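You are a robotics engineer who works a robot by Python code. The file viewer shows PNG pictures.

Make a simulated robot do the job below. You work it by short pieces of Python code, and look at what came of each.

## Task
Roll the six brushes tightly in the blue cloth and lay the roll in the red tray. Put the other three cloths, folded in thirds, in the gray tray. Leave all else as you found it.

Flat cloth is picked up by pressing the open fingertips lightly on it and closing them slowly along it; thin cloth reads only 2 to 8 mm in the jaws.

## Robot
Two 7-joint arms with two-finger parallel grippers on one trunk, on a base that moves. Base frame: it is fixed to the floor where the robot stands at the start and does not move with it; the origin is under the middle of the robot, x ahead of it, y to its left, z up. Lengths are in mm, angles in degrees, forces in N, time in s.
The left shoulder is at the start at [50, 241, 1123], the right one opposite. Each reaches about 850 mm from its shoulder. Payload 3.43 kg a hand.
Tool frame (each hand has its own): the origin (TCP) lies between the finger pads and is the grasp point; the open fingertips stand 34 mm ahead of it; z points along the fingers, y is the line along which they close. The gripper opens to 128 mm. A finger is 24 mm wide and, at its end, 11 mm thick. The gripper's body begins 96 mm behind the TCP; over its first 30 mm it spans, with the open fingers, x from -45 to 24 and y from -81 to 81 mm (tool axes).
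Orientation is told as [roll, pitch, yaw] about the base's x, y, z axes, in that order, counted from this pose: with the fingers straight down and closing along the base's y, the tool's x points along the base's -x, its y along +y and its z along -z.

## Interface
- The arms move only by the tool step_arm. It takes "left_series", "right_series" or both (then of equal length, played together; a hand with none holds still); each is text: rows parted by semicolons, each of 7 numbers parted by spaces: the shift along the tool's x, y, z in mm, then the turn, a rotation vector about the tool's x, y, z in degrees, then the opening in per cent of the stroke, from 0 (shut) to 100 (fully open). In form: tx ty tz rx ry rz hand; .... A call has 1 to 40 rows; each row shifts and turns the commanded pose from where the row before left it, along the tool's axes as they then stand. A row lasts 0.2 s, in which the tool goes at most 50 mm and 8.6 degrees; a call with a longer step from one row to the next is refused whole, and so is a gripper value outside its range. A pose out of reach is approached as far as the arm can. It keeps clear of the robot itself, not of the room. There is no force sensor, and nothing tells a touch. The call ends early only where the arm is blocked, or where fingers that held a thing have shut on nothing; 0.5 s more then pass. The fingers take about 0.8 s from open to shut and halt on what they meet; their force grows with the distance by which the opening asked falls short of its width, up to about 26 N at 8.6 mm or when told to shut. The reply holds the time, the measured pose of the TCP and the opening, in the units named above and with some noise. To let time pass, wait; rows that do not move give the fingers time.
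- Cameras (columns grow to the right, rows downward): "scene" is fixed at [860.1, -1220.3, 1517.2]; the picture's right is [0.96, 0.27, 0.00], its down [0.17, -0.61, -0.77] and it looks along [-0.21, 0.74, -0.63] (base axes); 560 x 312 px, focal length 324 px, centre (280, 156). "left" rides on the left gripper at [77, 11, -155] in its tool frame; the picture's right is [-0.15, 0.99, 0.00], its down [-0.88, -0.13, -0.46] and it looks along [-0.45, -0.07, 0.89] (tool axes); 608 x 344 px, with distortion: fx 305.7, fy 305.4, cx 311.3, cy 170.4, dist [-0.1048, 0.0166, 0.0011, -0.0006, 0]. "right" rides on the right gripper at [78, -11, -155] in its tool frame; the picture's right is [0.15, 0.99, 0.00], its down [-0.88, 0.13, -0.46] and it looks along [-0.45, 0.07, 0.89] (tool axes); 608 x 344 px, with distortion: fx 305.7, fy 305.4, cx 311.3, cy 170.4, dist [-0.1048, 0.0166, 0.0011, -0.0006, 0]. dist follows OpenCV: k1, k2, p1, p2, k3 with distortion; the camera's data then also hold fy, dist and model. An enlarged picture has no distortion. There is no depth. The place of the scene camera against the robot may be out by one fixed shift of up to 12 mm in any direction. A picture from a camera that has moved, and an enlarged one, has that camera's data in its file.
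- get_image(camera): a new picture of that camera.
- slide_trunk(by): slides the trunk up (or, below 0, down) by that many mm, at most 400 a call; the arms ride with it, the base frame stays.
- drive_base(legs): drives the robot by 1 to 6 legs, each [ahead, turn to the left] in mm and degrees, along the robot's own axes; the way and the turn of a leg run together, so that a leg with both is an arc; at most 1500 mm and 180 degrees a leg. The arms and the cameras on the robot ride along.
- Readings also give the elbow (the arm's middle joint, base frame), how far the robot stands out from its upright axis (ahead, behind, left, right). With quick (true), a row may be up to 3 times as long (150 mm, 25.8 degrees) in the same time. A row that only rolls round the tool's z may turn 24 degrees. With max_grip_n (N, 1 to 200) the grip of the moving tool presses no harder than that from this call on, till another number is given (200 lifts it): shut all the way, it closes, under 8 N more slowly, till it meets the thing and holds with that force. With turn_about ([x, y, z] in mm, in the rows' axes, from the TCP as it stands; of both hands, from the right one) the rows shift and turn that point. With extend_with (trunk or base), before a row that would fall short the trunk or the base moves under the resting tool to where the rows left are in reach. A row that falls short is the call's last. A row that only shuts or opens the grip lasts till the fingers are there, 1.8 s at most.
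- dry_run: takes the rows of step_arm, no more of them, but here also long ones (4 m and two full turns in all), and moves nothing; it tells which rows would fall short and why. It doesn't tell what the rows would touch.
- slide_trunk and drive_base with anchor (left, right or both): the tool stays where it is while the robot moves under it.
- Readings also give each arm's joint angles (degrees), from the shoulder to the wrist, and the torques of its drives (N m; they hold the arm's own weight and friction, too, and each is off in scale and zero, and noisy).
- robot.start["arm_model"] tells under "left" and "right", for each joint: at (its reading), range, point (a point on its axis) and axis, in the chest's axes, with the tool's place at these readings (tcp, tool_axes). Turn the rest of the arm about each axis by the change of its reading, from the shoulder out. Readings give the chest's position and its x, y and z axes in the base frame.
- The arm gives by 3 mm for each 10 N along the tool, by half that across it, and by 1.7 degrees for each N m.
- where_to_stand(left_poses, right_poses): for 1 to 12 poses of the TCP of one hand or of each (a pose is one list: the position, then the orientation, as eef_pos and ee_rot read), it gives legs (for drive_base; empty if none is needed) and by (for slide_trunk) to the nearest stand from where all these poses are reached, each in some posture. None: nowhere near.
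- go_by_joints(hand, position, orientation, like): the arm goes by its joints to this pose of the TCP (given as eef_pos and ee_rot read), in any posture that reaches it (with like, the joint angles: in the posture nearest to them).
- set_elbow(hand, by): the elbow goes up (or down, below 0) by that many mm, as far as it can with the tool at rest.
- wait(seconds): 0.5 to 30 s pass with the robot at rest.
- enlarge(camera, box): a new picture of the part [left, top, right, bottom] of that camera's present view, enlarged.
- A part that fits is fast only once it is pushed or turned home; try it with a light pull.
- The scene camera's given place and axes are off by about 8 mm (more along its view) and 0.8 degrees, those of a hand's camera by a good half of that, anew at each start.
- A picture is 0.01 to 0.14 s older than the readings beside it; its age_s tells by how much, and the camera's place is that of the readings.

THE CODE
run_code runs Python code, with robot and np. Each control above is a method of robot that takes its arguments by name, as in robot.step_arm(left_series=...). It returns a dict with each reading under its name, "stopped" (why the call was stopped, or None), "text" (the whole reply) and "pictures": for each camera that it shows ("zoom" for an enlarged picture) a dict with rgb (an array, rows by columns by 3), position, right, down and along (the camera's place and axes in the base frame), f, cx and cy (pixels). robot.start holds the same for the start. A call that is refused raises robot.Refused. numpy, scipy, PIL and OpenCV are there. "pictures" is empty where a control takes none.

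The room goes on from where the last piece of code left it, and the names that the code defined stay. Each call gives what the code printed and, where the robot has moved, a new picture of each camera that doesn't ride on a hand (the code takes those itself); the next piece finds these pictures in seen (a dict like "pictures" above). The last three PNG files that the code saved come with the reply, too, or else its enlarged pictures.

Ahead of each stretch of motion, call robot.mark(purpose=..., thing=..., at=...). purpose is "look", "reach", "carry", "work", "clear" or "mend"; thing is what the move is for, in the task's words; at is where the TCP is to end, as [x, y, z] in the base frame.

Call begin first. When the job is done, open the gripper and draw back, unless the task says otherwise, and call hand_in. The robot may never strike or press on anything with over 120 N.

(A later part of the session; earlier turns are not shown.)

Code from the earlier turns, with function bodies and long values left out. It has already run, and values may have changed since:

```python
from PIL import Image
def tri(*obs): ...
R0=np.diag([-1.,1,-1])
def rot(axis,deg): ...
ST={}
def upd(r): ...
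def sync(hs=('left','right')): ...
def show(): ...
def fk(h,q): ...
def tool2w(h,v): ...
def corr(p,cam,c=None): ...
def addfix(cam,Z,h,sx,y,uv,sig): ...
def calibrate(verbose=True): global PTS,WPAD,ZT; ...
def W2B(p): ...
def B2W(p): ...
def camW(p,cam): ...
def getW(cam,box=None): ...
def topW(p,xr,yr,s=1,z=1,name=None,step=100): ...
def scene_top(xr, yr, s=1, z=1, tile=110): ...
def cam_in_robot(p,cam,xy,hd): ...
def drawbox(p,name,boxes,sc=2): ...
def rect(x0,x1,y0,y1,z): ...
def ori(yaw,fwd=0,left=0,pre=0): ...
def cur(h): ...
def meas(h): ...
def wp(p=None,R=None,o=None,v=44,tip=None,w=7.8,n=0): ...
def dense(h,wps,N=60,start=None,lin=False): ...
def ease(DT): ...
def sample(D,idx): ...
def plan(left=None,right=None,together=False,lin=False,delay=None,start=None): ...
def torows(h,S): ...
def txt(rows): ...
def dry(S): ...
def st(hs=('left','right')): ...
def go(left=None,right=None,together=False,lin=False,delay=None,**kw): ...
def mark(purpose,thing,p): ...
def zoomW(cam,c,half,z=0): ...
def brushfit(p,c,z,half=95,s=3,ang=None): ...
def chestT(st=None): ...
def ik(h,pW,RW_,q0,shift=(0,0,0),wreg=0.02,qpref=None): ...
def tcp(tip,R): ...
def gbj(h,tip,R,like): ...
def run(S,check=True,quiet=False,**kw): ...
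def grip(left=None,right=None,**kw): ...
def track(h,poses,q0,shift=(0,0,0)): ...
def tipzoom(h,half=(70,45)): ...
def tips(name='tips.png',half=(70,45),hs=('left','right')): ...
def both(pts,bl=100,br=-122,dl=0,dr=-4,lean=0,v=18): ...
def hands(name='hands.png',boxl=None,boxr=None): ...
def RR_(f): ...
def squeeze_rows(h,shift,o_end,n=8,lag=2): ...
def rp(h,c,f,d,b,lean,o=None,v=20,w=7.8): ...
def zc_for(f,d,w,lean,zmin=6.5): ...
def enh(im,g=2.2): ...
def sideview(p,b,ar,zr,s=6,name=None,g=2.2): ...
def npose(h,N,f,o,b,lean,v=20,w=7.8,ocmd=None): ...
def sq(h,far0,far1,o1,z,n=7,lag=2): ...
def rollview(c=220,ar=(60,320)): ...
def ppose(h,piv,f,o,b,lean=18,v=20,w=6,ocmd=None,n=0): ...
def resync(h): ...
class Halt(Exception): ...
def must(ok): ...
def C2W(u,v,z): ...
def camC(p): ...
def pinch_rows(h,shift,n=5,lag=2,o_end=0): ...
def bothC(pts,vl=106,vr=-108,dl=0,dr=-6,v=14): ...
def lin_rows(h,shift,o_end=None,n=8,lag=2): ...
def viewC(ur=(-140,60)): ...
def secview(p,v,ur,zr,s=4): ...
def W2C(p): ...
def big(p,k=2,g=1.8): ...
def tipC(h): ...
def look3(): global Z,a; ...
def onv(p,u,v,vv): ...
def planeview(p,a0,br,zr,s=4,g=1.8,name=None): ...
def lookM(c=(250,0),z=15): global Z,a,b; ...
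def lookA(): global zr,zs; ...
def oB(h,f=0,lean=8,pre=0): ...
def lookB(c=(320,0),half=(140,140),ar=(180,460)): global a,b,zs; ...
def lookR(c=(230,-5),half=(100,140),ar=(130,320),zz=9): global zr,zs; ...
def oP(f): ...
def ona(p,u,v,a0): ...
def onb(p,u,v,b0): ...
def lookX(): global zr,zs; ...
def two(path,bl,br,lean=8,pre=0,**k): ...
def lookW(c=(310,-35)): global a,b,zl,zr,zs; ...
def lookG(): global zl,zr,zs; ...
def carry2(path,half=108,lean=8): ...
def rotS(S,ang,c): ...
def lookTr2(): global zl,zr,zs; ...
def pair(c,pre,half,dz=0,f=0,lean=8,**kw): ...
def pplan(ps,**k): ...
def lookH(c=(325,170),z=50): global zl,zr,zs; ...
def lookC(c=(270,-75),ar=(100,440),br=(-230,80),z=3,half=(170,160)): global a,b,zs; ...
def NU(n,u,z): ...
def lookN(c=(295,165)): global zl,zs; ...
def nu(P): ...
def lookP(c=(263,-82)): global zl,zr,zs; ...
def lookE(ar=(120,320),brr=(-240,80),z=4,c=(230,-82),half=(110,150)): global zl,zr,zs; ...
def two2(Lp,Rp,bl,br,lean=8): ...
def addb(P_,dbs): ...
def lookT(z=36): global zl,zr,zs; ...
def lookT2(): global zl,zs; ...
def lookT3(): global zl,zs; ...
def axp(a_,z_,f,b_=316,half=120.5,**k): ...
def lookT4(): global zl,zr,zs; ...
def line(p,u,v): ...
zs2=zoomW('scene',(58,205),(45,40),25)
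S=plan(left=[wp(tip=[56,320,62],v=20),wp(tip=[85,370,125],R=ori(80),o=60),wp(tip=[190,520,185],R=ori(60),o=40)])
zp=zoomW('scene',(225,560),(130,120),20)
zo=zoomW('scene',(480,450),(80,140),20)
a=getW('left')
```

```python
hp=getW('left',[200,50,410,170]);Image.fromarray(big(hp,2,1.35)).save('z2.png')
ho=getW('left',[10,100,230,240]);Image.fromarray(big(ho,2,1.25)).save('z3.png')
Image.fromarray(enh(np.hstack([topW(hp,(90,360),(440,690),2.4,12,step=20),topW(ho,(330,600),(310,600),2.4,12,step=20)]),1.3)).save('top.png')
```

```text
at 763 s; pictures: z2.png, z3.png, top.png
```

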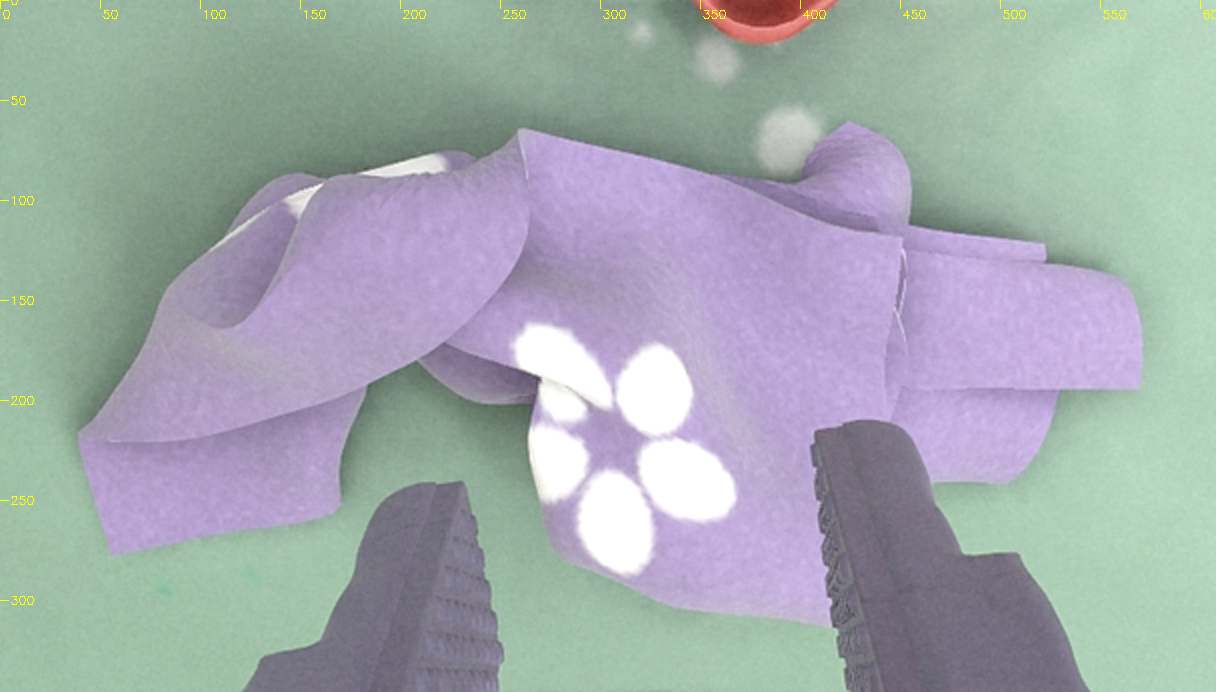

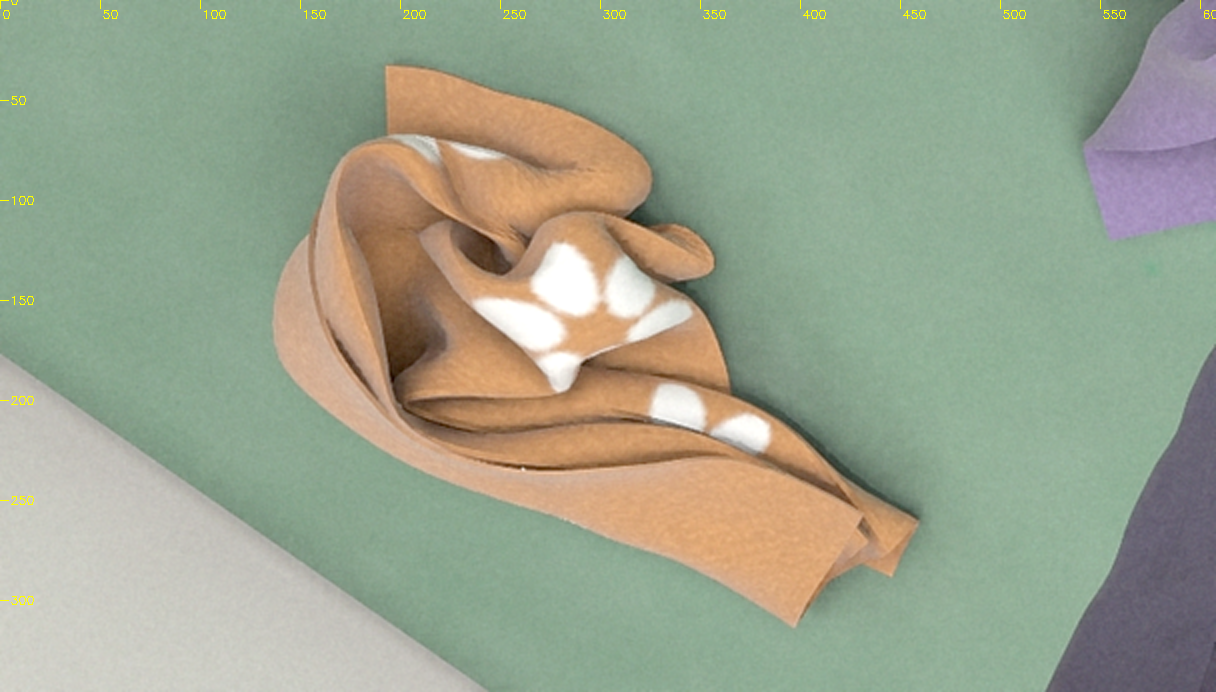

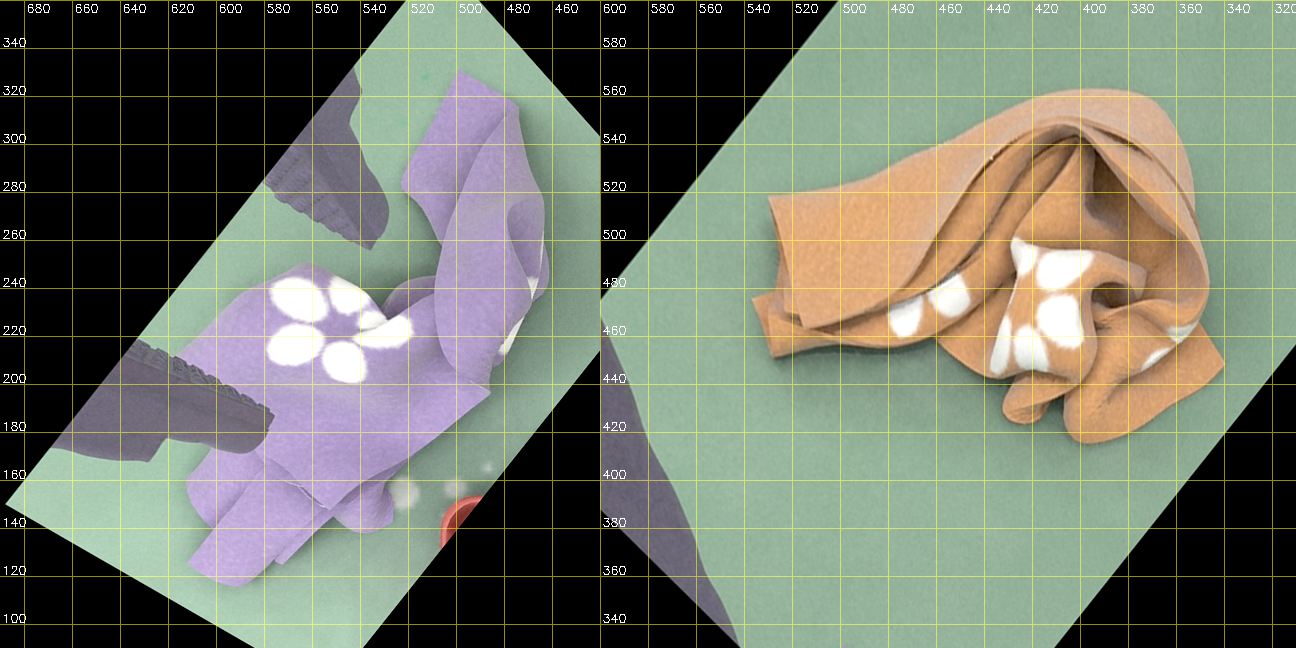

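```python
print('purple corner',tri((hp,56,277),(zp,447,270)))
print('purple fold on edge1',tri((hp,40,217),(zp,410,284)))
print('purple edge2 bend',tri((hp,168,256),(zp,372,225)))
print('purple c2',tri((hp,450,118),(zp,158,105)))
print('purple c3',tri((hp,522,122),(zp,138,113)))
print('purple p',tri((hp,260,64),(zp,188,177)))
print('orange c',tri((ho,193,33),(zo,213,259)))
print('orange c2',tri((ho,430,255),(zo,268,72)))
print('orange c3',tri((ho,398,313),(zo,352,79)))
```

```text
purple corner (array([336.1, 500. ,   0.9]), [0.5, 0.5])
purple fold on edge1 (array([320.5, 475.5,   2.9]), [0.9, 0.9])
purple edge2 bend (array([286.4, 524.9,   1.8]), [1.0, 1.0])
purple c2 (array([147.3, 546.8,  34.1]), [0.1, 0.1])
purple c3 (array([124.8, 574.3,   7.4]), [0.1, 0.1])
purple p (array([191. , 483.5,  34.8]), [2.0, 2.0])
orange c (array([456.7, 336.9,   2.5]), [0.1, 0.1])
orange c2 (array([453.1, 512.5,  23.9]), [0.6, 0.6])
orange c3 (array([506.9, 528.7,  22.6]), [0.4, 0.4])
at 763 s; pictures: none, as the robot has not moved
```

```python
def oT(head,tilt,yaw):
    # fingers lean toward compass direction head by tilt; yaw = turn about the fingers
    return rot([0,0,1],head)@rot([0,1,0],-tilt)@rot([0,0,1],yaw-head)@R0
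mark('reach','purple cloth',[140,540,135])
RL=oT(35,12,85)
must(go(left=[wp(tip=[148,548,100],R=RL,o=26)]))
r=upd(robot.drive_base(legs=[[0,30]],anchor='left'));print(r['stopped'],r['text'][:200],ST['robot x, y, heading'],B2W([*ST['robot x, y, heading'][:2],797]));sync();st()
hp=getW('left',[230,40,400,170]);Image.fromarray(big(hp,2,1.35)).save('z2.png')
zp2=zoomW('scene',(150,555),(45,50),25);Image.fromarray(big(zp2,2,1.7)).save('z1.png')
Image.fromarray(enh(topW(hp,(90,230),(480,640),4,28,step=10),1.3)).save('top.png')
```

```text
left tip [148.2 547.8  99.9] err [ 0.2 -0.2 -0.1] rerr 0.1 open 26.2 q [118, 64, -121, 95, -87, 76, -85] t 764.5
None time: 769.5
left_eef_pos: [608.7, -139.5, 930.1]
left_ee_rot: [-9.4, -7.8, 79.3]
left_opening: 26.2
left_joint angles: [101.8, 11.3, -107.7, 53.8, -76.9, 73.9, -103.7]
left_joint torques: [16.54, -0.2 [203.9, -646.9, 43.2] [-202.45988934   -6.28119321    0.        ]
left tip [149.1 547.2  99.9] err [0. 0. 0.] rerr 0.0 open 26.2 q [102, 11, -108, 54, -77, 74, -104] t 769.5
right tip [279.1  82.2 150.3] err [0. 0. 0.] rerr 0.0 open 16.8 q [87, 73, -69, 116, -77, 101, -43] t 769.5
at 770 s; pictures: scene, z2.png, z1.png, top.png
```

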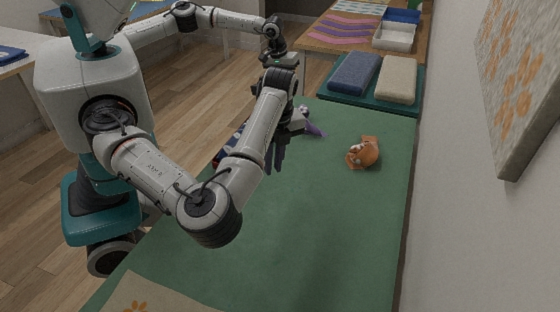

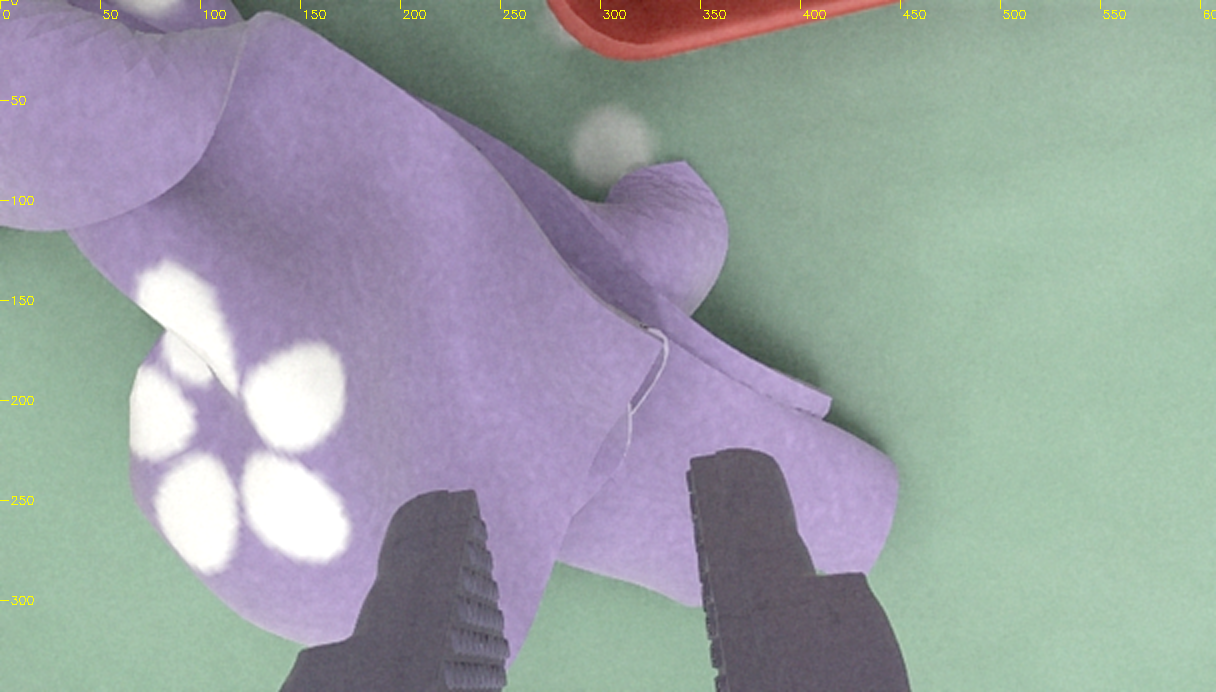

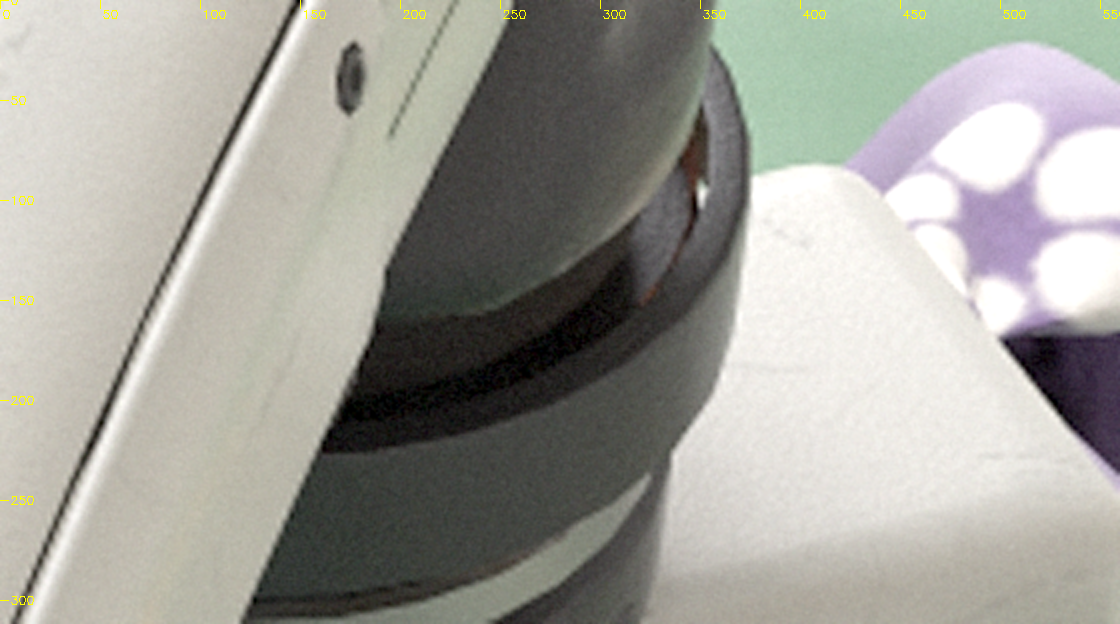

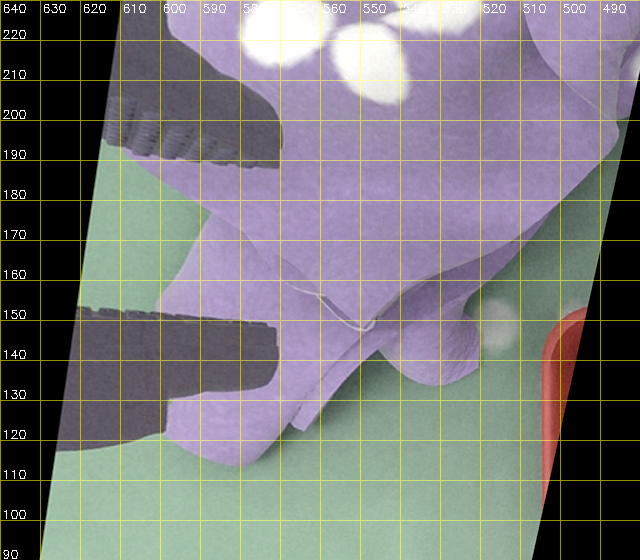

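```python
mark('reach','purple cloth',[318,488,62])
RR=oT(57.5,20,57.5);RL=ori(100,fwd=-3,left=9)
S=plan(left=[wp(tip=[125,565,85],R=RL,o=26)],right=[wp(tip=[300,300,140],R=oT(57,12,-15),o=22),wp(tip=[318,460,85],R=oT(57.5,20,50)),wp(tip=[325.3,499.7,30],R=RR,v=24)])
print(len(S['left']),dry(S));must(run(S))
def lookHand(h,c,z,half=70,name='z2.png',box=None,g=1.4,s=4):
    p=getW(h,box or ([220,40,410,200]));Image.fromarray(big(p,2,g)).save(name)
    Image.fromarray(enh(topW(p,(int(c[0]//10*10-half),int(c[0]//10*10+half)),(int(c[1]//10*10-half),int(c[1]//10*10+half)),s,z,step=10),g)).save('top.png');return p
hr=lookHand('right',(325,500),2)
```

```text
18 every row is in reach
left tip [125.1 564.8  84.9] err [ 0.2 -0.2 -0.1] rerr 0.1 open 26.2 q [98, 0, -112, 33, -77, 86, -98] t 773.7
right tip [325.2 499.5  29.6] err [-0.2 -0.1 -0.3] rerr 0.3 open 21.8 q [85, -6, -83, 18, -105, 68, -163] t 773.7
at 774 s; pictures: scene, z2.png, top.png
```

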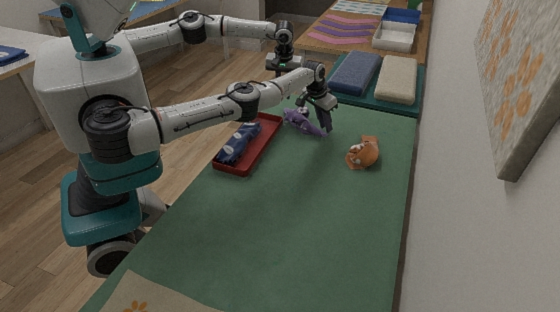

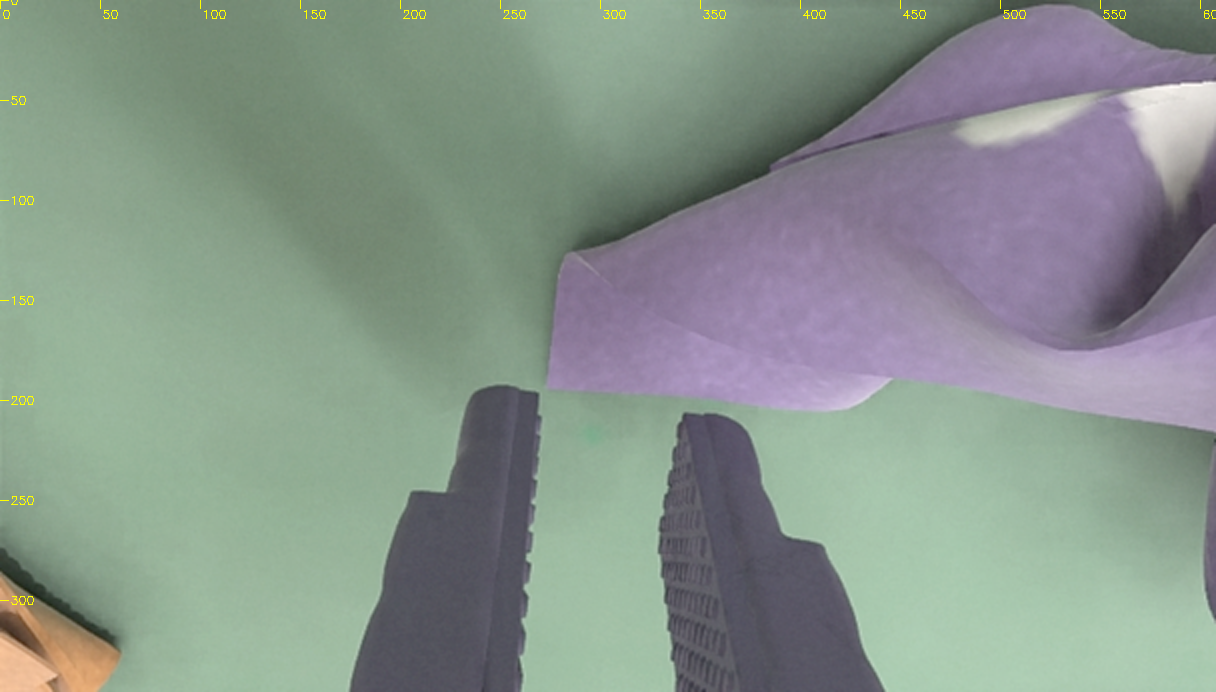

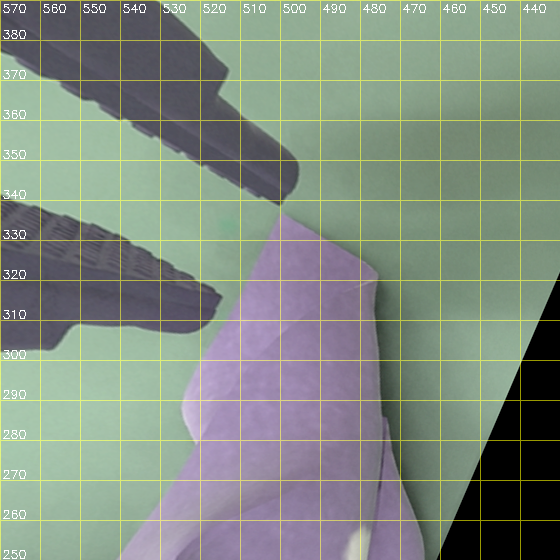

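```python
e1=np.array([-0.537,-0.843,0]);yy=np.array([-0.843,0.537,0]);c1=np.array([337,499.5,0])
RR=oT(57.5,22,57.5)
t0=c1+4.5*e1+7*yy
mark('reach','purple cloth',t0+[-7,-11,36])
must(go(right=[wp(tip=t0+[0,0,16]-1.5*e1,R=RR,o=18,v=10),wp(tip=t0+[0,0,4.6],v=7)]))
must(run({'right':pinch_rows('right',yy*4,n=4)},check=False))
mark('work','purple cloth',[340,465,70])
must(go(right=[wp(tip=t0+[4,-4,22],v=10),wp(tip=[350,478,38],v=14)]))
hr=getW('right',[220,40,410,200]);hl=getW('left',[220,40,410,200])
Image.fromarray(np.hstack([big(hl,1,1.4),big(hr,1,1.4)])).save('hands.png')
Image.fromarray(enh(topW(hl,(90,230),(480,640),4,28,step=10),1.3)).save('top.png')
zp2=zoomW('scene',(225,545),(135,100),25);Image.fromarray(big(zp2,2,1.7)).save('z1.png')
```

```text
right tip [329.8 500.6   9.2] err [1.  0.9 4.5] rerr 0.4 open 17.8 q [82, -2, -85, 26, -107, 64, -158] t 774.9
right tip [327.  501.6   9.2] err [ 1.6 -0.2  4.5] rerr 0.4 open 0.0 q [82, -2, -85, 26, -107, 64, -158] t 778.0
right tip [350.1 477.7  38.4] err [ 0.2 -0.5  0.4] rerr 0.3 open 0.0 q [84, 7, -84, 37, -106, 68, -156] t 779.7
at 780 s; pictures: scene, hands.png, top.png, z1.png
```

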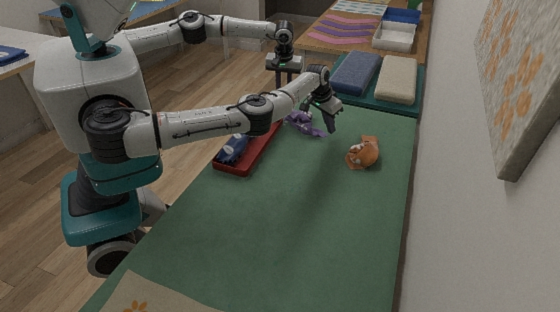

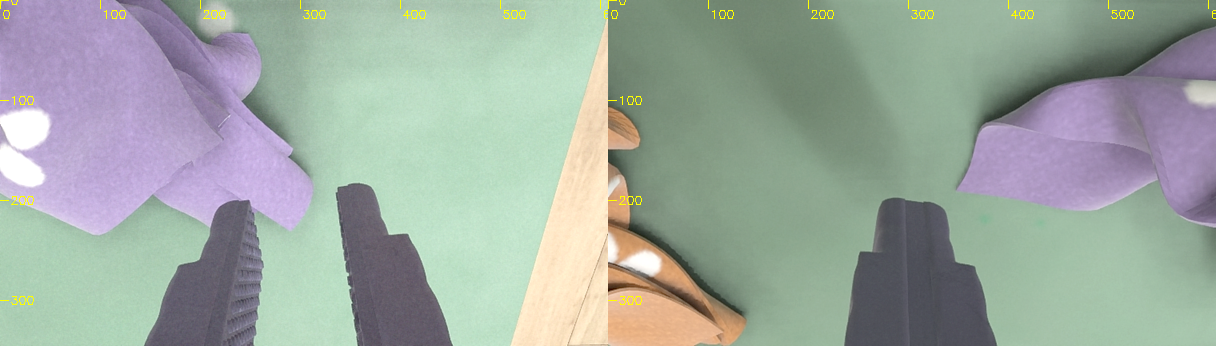

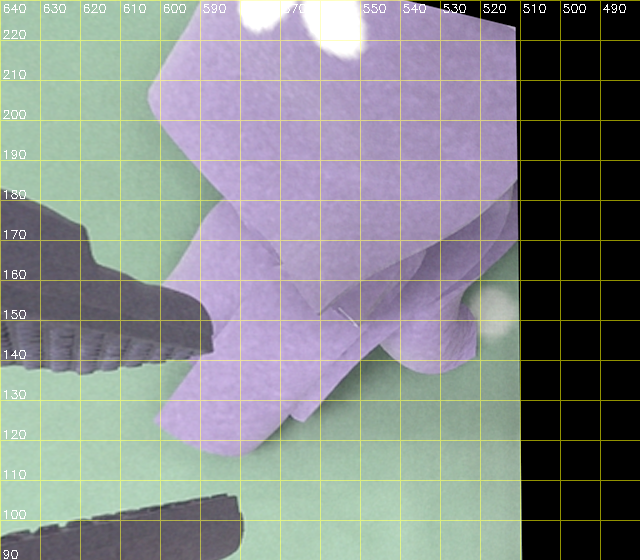

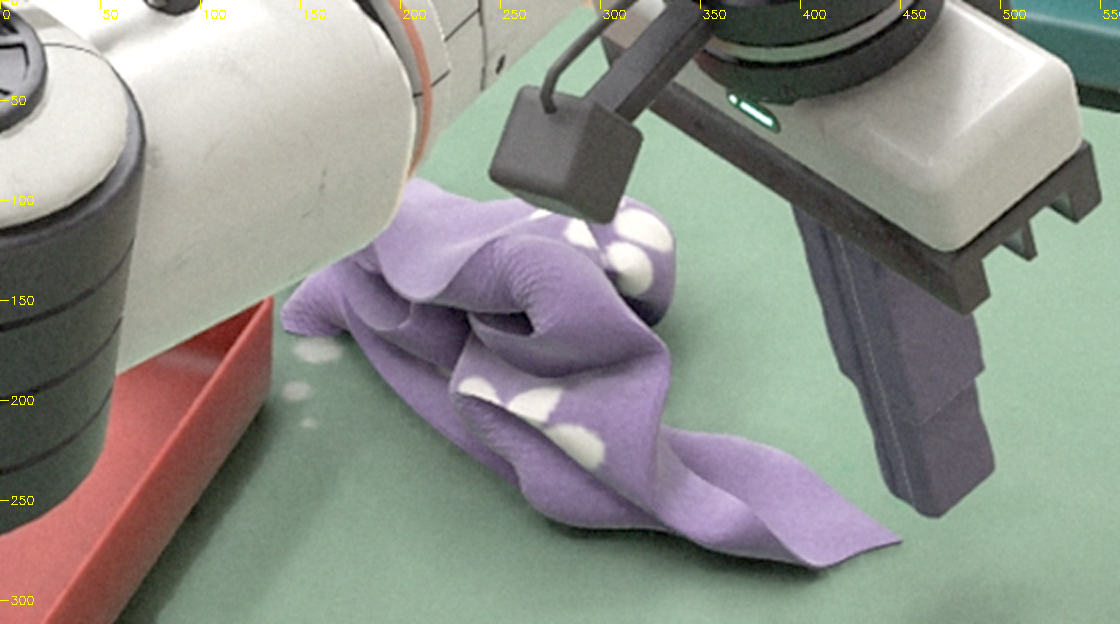

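```python
hr=getW('right',[280,50,450,160]);Image.fromarray(big(hr,2,1.5)).save('z2.png')
zp3=zoomW('scene',(310,495),(45,45),8);Image.fromarray(big(zp3,2,1.7)).save('z1.png')
Image.fromarray(enh(topW(hr,(240,360),(440,560),5,3,step=10),1.4)).save('top.png')
```

```text
at 780 s; pictures: z2.png, z1.png, top.png
```

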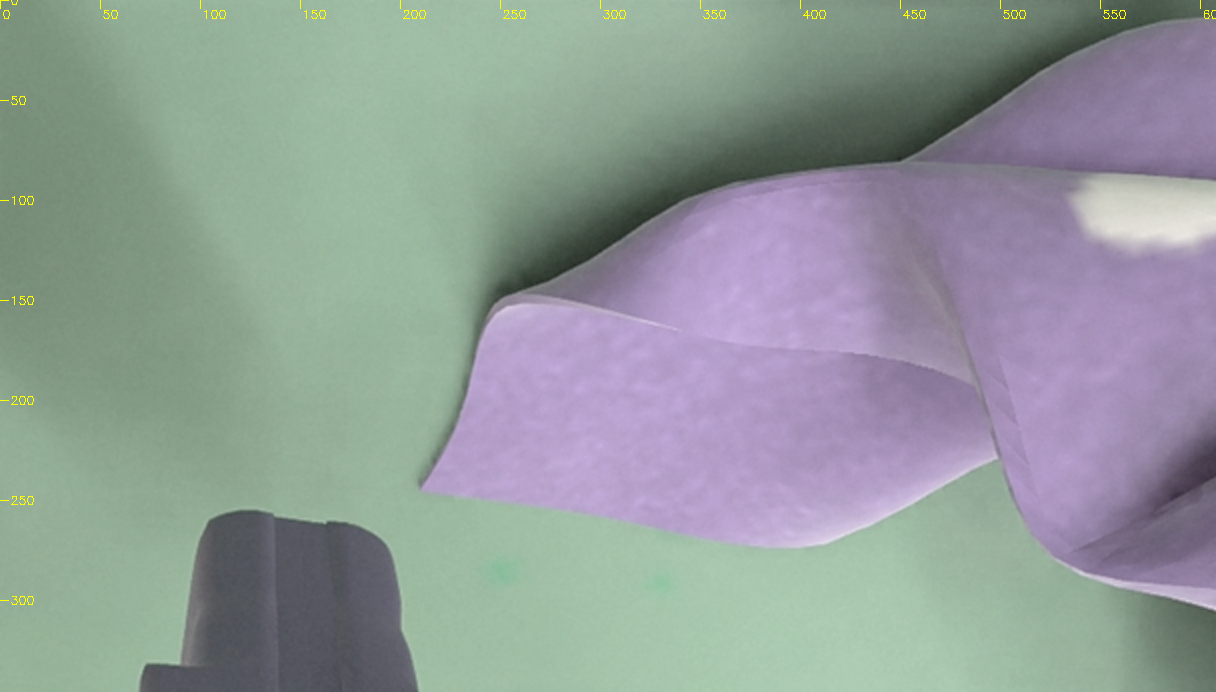

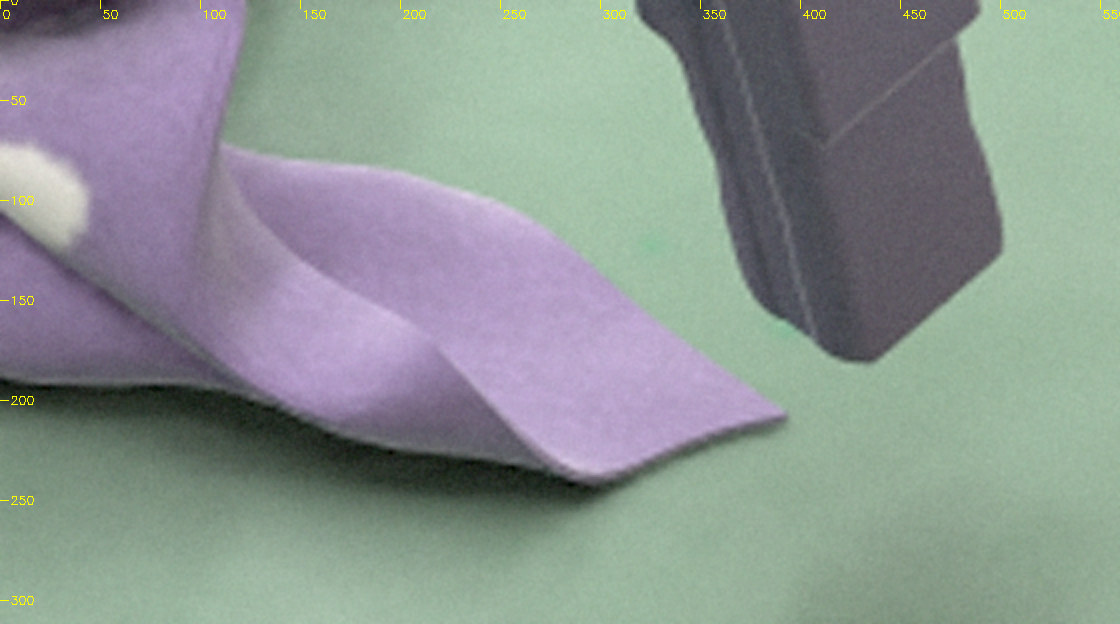

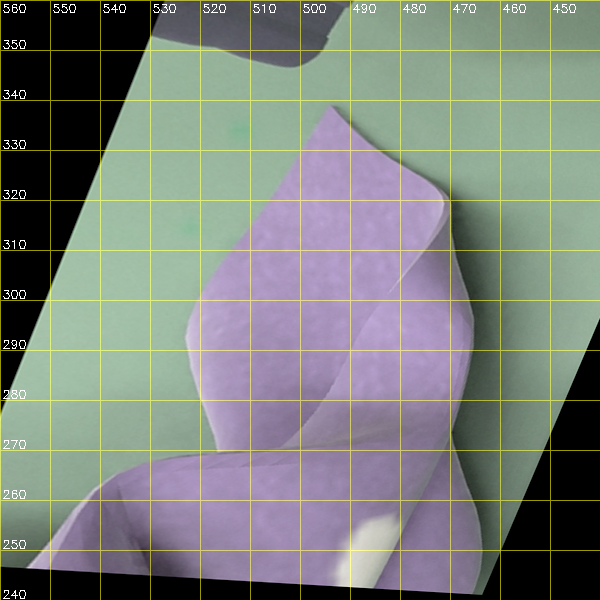

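```python
e1=np.array([-0.56,-0.828,0]);yy=np.array([-0.828,0.56,0]);c1=np.array([338.5,494,0])
RR=oT(57.5,21,56)@rot([1,0,0],-3.5)
t0=c1+3.5*e1+11*yy
mark('mend','purple cloth',t0+[-7,-11,38])
must(go(right=[wp(tip=t0+[0,0,22],R=RR,o=28,v=14,n=3),wp(tip=t0+[0,0,6.8],v=7)]))
must(run({'right':pinch_rows('right',yy*8,n=6)},check=False))
hr=getW('right',[220,40,410,200]);Image.fromarray(big(hr,2,1.4)).save('z2.png')
```

```text
right tip [327.5 497.1   8.9] err [-0.  -0.1  2. ] rerr 0.2 open 28.3 q [82, 0, -83, 26, -104, 65, -160] t 781.4
right tip [321.8 501.4   8.9] err [ 0.9 -0.4  2. ] rerr 0.3 open 1.9 q [82, -1, -83, 26, -104, 64, -159] t 783.5
at 783 s; pictures: scene, z2.png
```

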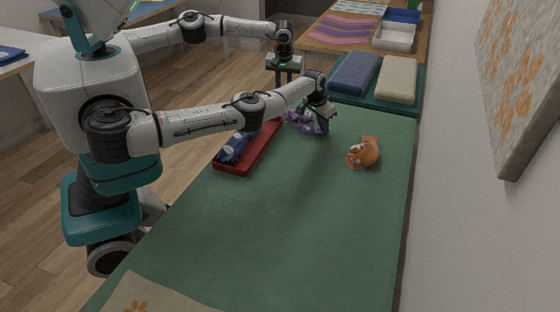

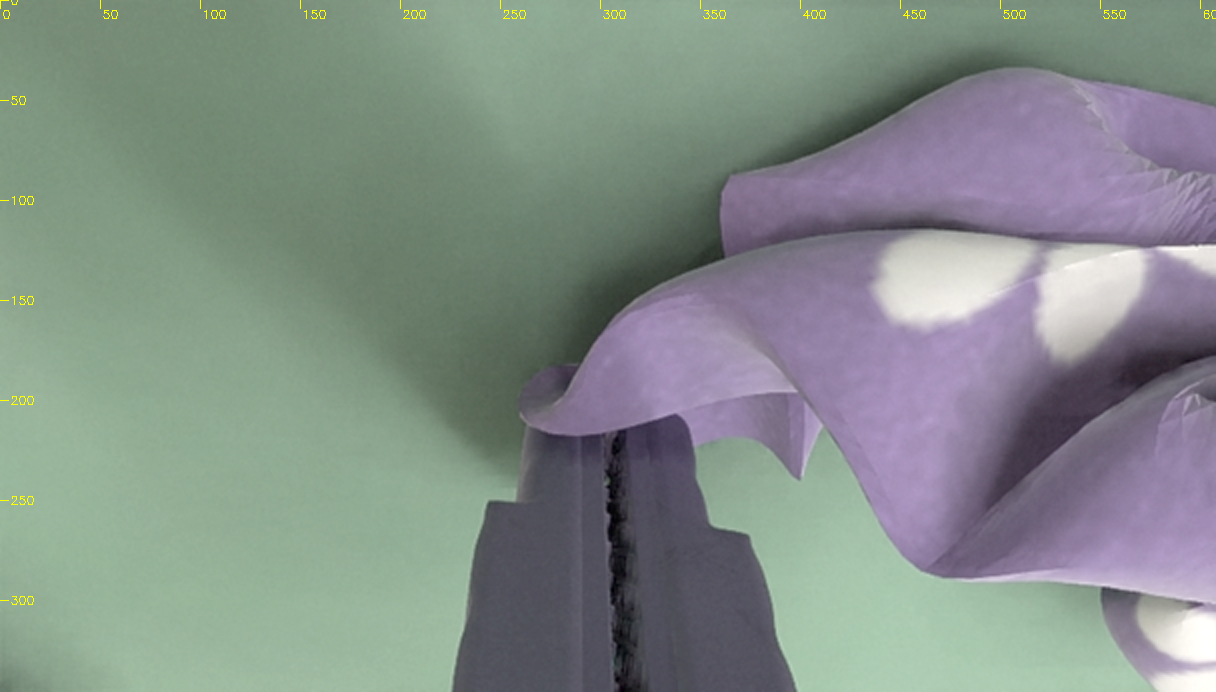

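```python
mark('reach','purple cloth',[155,545,95])
RL=ori(95,fwd=-3,left=10)
S=plan(right=[wp(tip=[326,496,22],v=12),wp(tip=[345,478,34],v=14)],left=[wp(tip=[152,552,62],R=RL,o=28,v=18)],delay={'left':2});print(dry(S));must(run(S))
hl0=hl
hl=lookHand('left',(155,550),28,box=[230,50,400,190])
hr=getW('right',[220,40,608,260]);Image.fromarray(big(hr,2,1.4)).save('z1.png')
```

```text
every row is in reach
left tip [151.6 551.   61.9] err [-0.4 -1.  -0.1] rerr 0.2 open 26.2 q [94, -10, -112, 18, -78, 86, -108] t 785.1
right tip [345.1 477.5  34. ] err [-0.  -0.5 -0.1] rerr 0.3 open 1.9 q [84, 7, -83, 37, -104, 68, -157] t 785.1
at 785 s; pictures: scene, z2.png, top.png, z1.png
```

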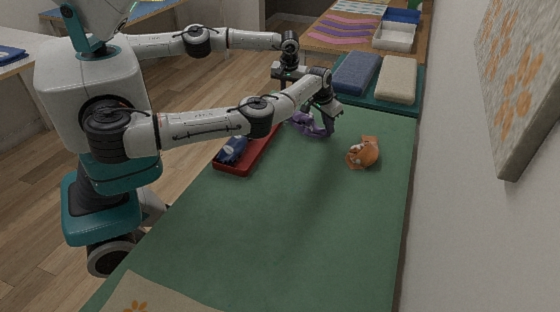

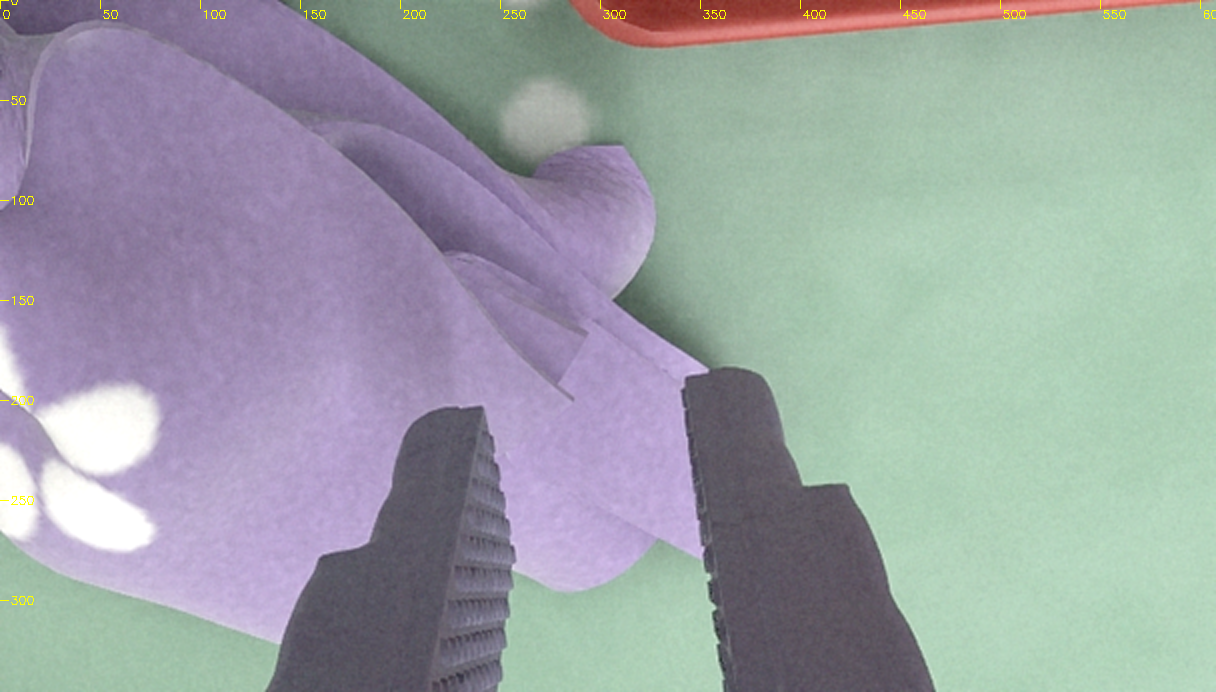

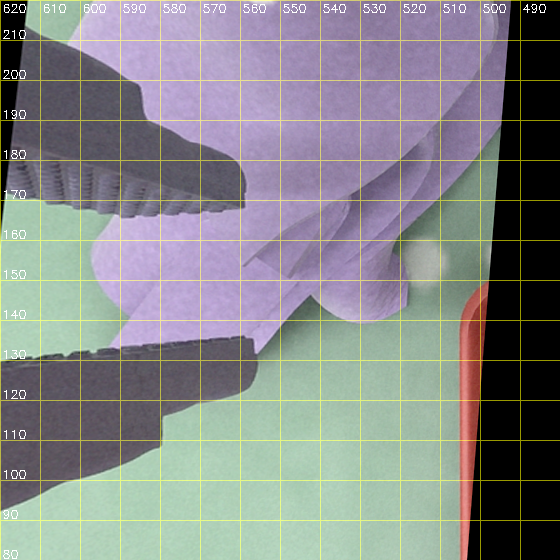

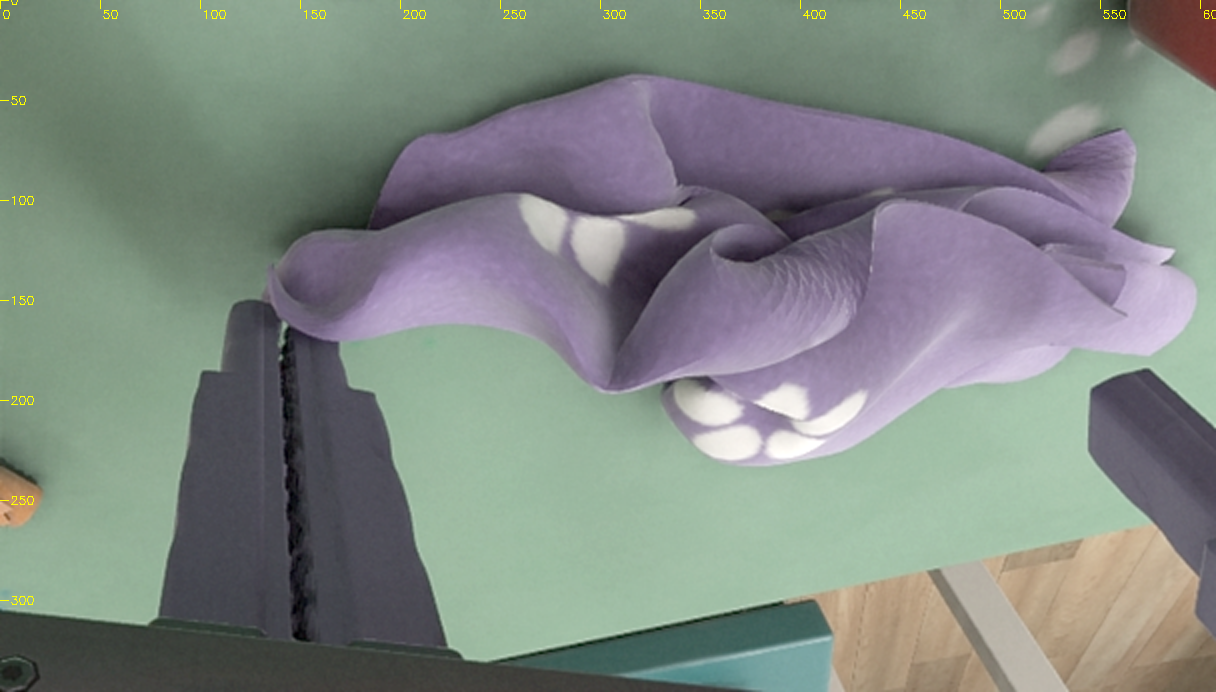

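```python
hr2=getW('right',[500,100,608,180]);Image.fromarray(big(hr2,2,1.7)).save('z1.png')
hl2=getW('left',[275,85,345,145]);Image.fromarray(big(hl2,2,1.4)).save('z2.png')
print('T',tri((hl,287,200),(hr,563,157)));print('U',tri((hl,293,166),(hr,562,133)));print('c3?',tri((hl,226,126),(hr,521,123)))
```

```text
T (array([153.6, 556.6,  33.4]), [0.2, 0.2])
U (array([150.7, 549.4,  24.7]), [0.2, 0.2])
c3? (array([170. , 534.2,  24.2]), [0.0, 0.0])
at 785 s; pictures: z1.png, z2.png
```

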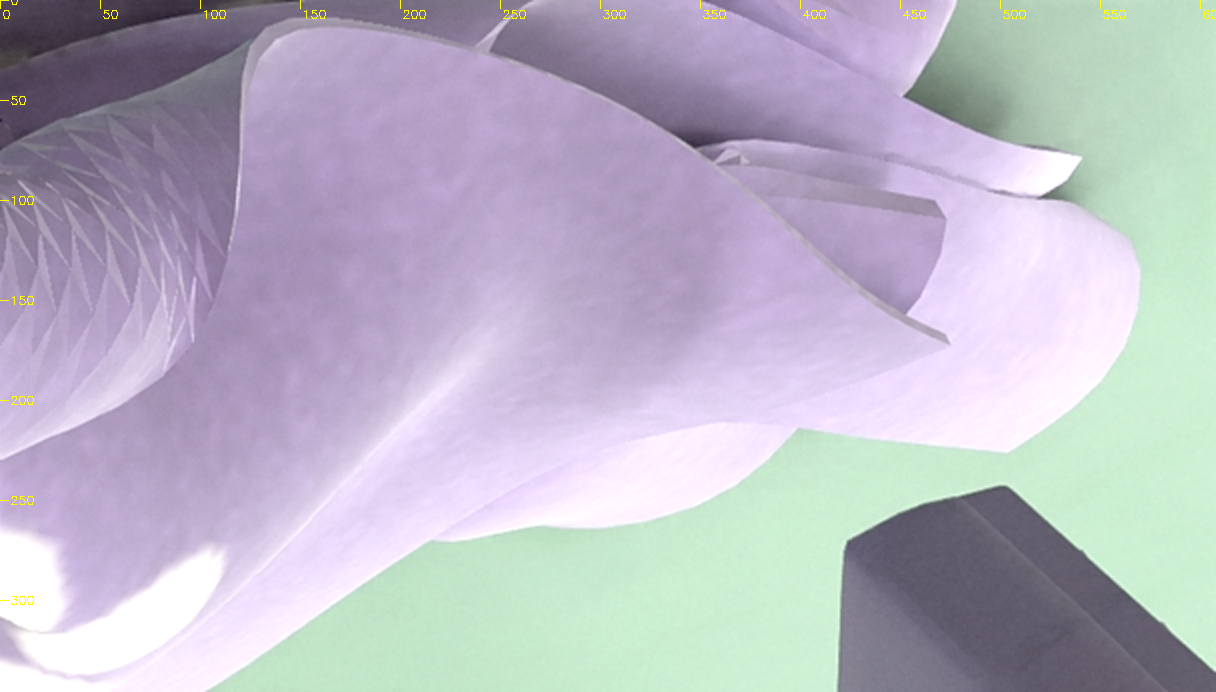

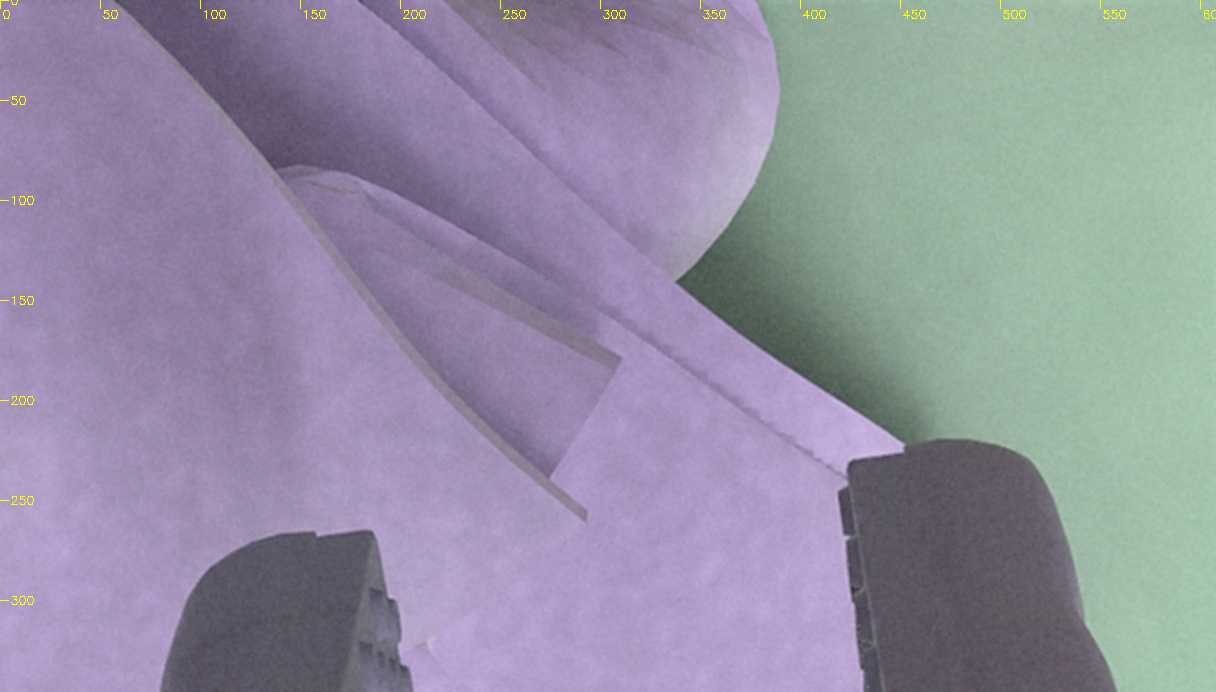

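```python
RL=ori(88,fwd=-3,left=13)
mark('reach','purple cloth',[164,552,64])
S=plan(left=[wp(tip=[162,559,42],R=RL,o=28,v=12),wp(tip=[163,559,30.5],v=6)]);print(dry(S));must(run(S))
hr2=getW('right',[480,90,608,200]);Image.fromarray(big(hr2,2,1.5)).save('z1.png')
must(run({'left':pinch_rows('left',[5,0,0],n=6)},check=False))
hr2=getW('right',[480,90,608,200]);Image.fromarray(big(hr2,2,1.5)).save('z3.png')
hl2=getW('left',[250,80,380,190]);Image.fromarray(big(hl2,2,1.4)).save('z2.png')
```

```text
left hand would fall short: row 2 (row 2: the arm is stretched; short by 8.0 mm and 2.0 degrees; no clear posture reaches the last pose from here; it does with the base 100.0 mm ahead and 0.0 to the left; it does with the tool turned by [-2.0, -14.0, -3.0] degrees about the base axes; with extend_with the robot looks for a place from which the rows are in reach)
NOT RUN: left hand would fall short: row 2 (row 2: the arm is stretched; short by 8.0 mm and 2.0 degrees; no clear posture reaches the last pose from here; it does with the base 100.0 mm ahead and 0.0 to the left; it does with the tool turned by [-2.0, -14.0, -3.0] degrees about the base axes; with extend_with the robot looks for a place from which the rows are in reach)
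Traceback (most recent call last):
  File "code298", line 3, in <module>
    S=plan(left=[wp(tip=[162,559,42],R=RL,o=28,v=12),wp(tip=[163,559,30.5],v=6)]);print(dry(S));must(run(S))
                                                                                                ~~~~^^^^^^^^
  File "code58", line 4, in must
    if not ok: raise Halt('stopped')
               ^^^^^^^^^^^^^^^^^^^^^
Halt: stopped
at 785 s; pictures: scene
```

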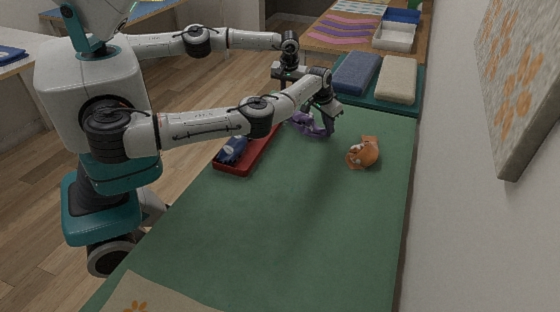

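```python
RL=ori(88,fwd=0,left=15)
S=plan(left=[wp(tip=[162,560,42],R=RL,o=28,v=12),wp(tip=[163,560,31],v=6)]);print(dry(S));must(run(S))
hr2=getW('right',[480,90,608,200]);Image.fromarray(big(hr2,2,1.5)).save('z1.png')
must(run({'left':pinch_rows('left',[4,0,0],n=6)},check=False))
hr2=getW('right',[480,90,608,200]);Image.fromarray(big(hr2,2,1.5)).save('z3.png')
hl2=getW('left',[250,80,380,190]);Image.fromarray(big(hl2,2,1.4)).save('z2.png')
```

```text
every row is in reach
left tip [162.5 559.6  30.9] err [-0.6 -0.3 -0. ] rerr 0.2 open 26.2 q [93, -5, -114, 31, -82, 76, -105] t 786.3
left tip [167.5 559.4  31.1] err [ 0.5 -0.5  0.2] rerr 0.2 open 1.3 q [92, -8, -114, 26, -81, 77, -107] t 789.3
at 789 s; pictures: scene, z1.png, z3.png, z2.png
```

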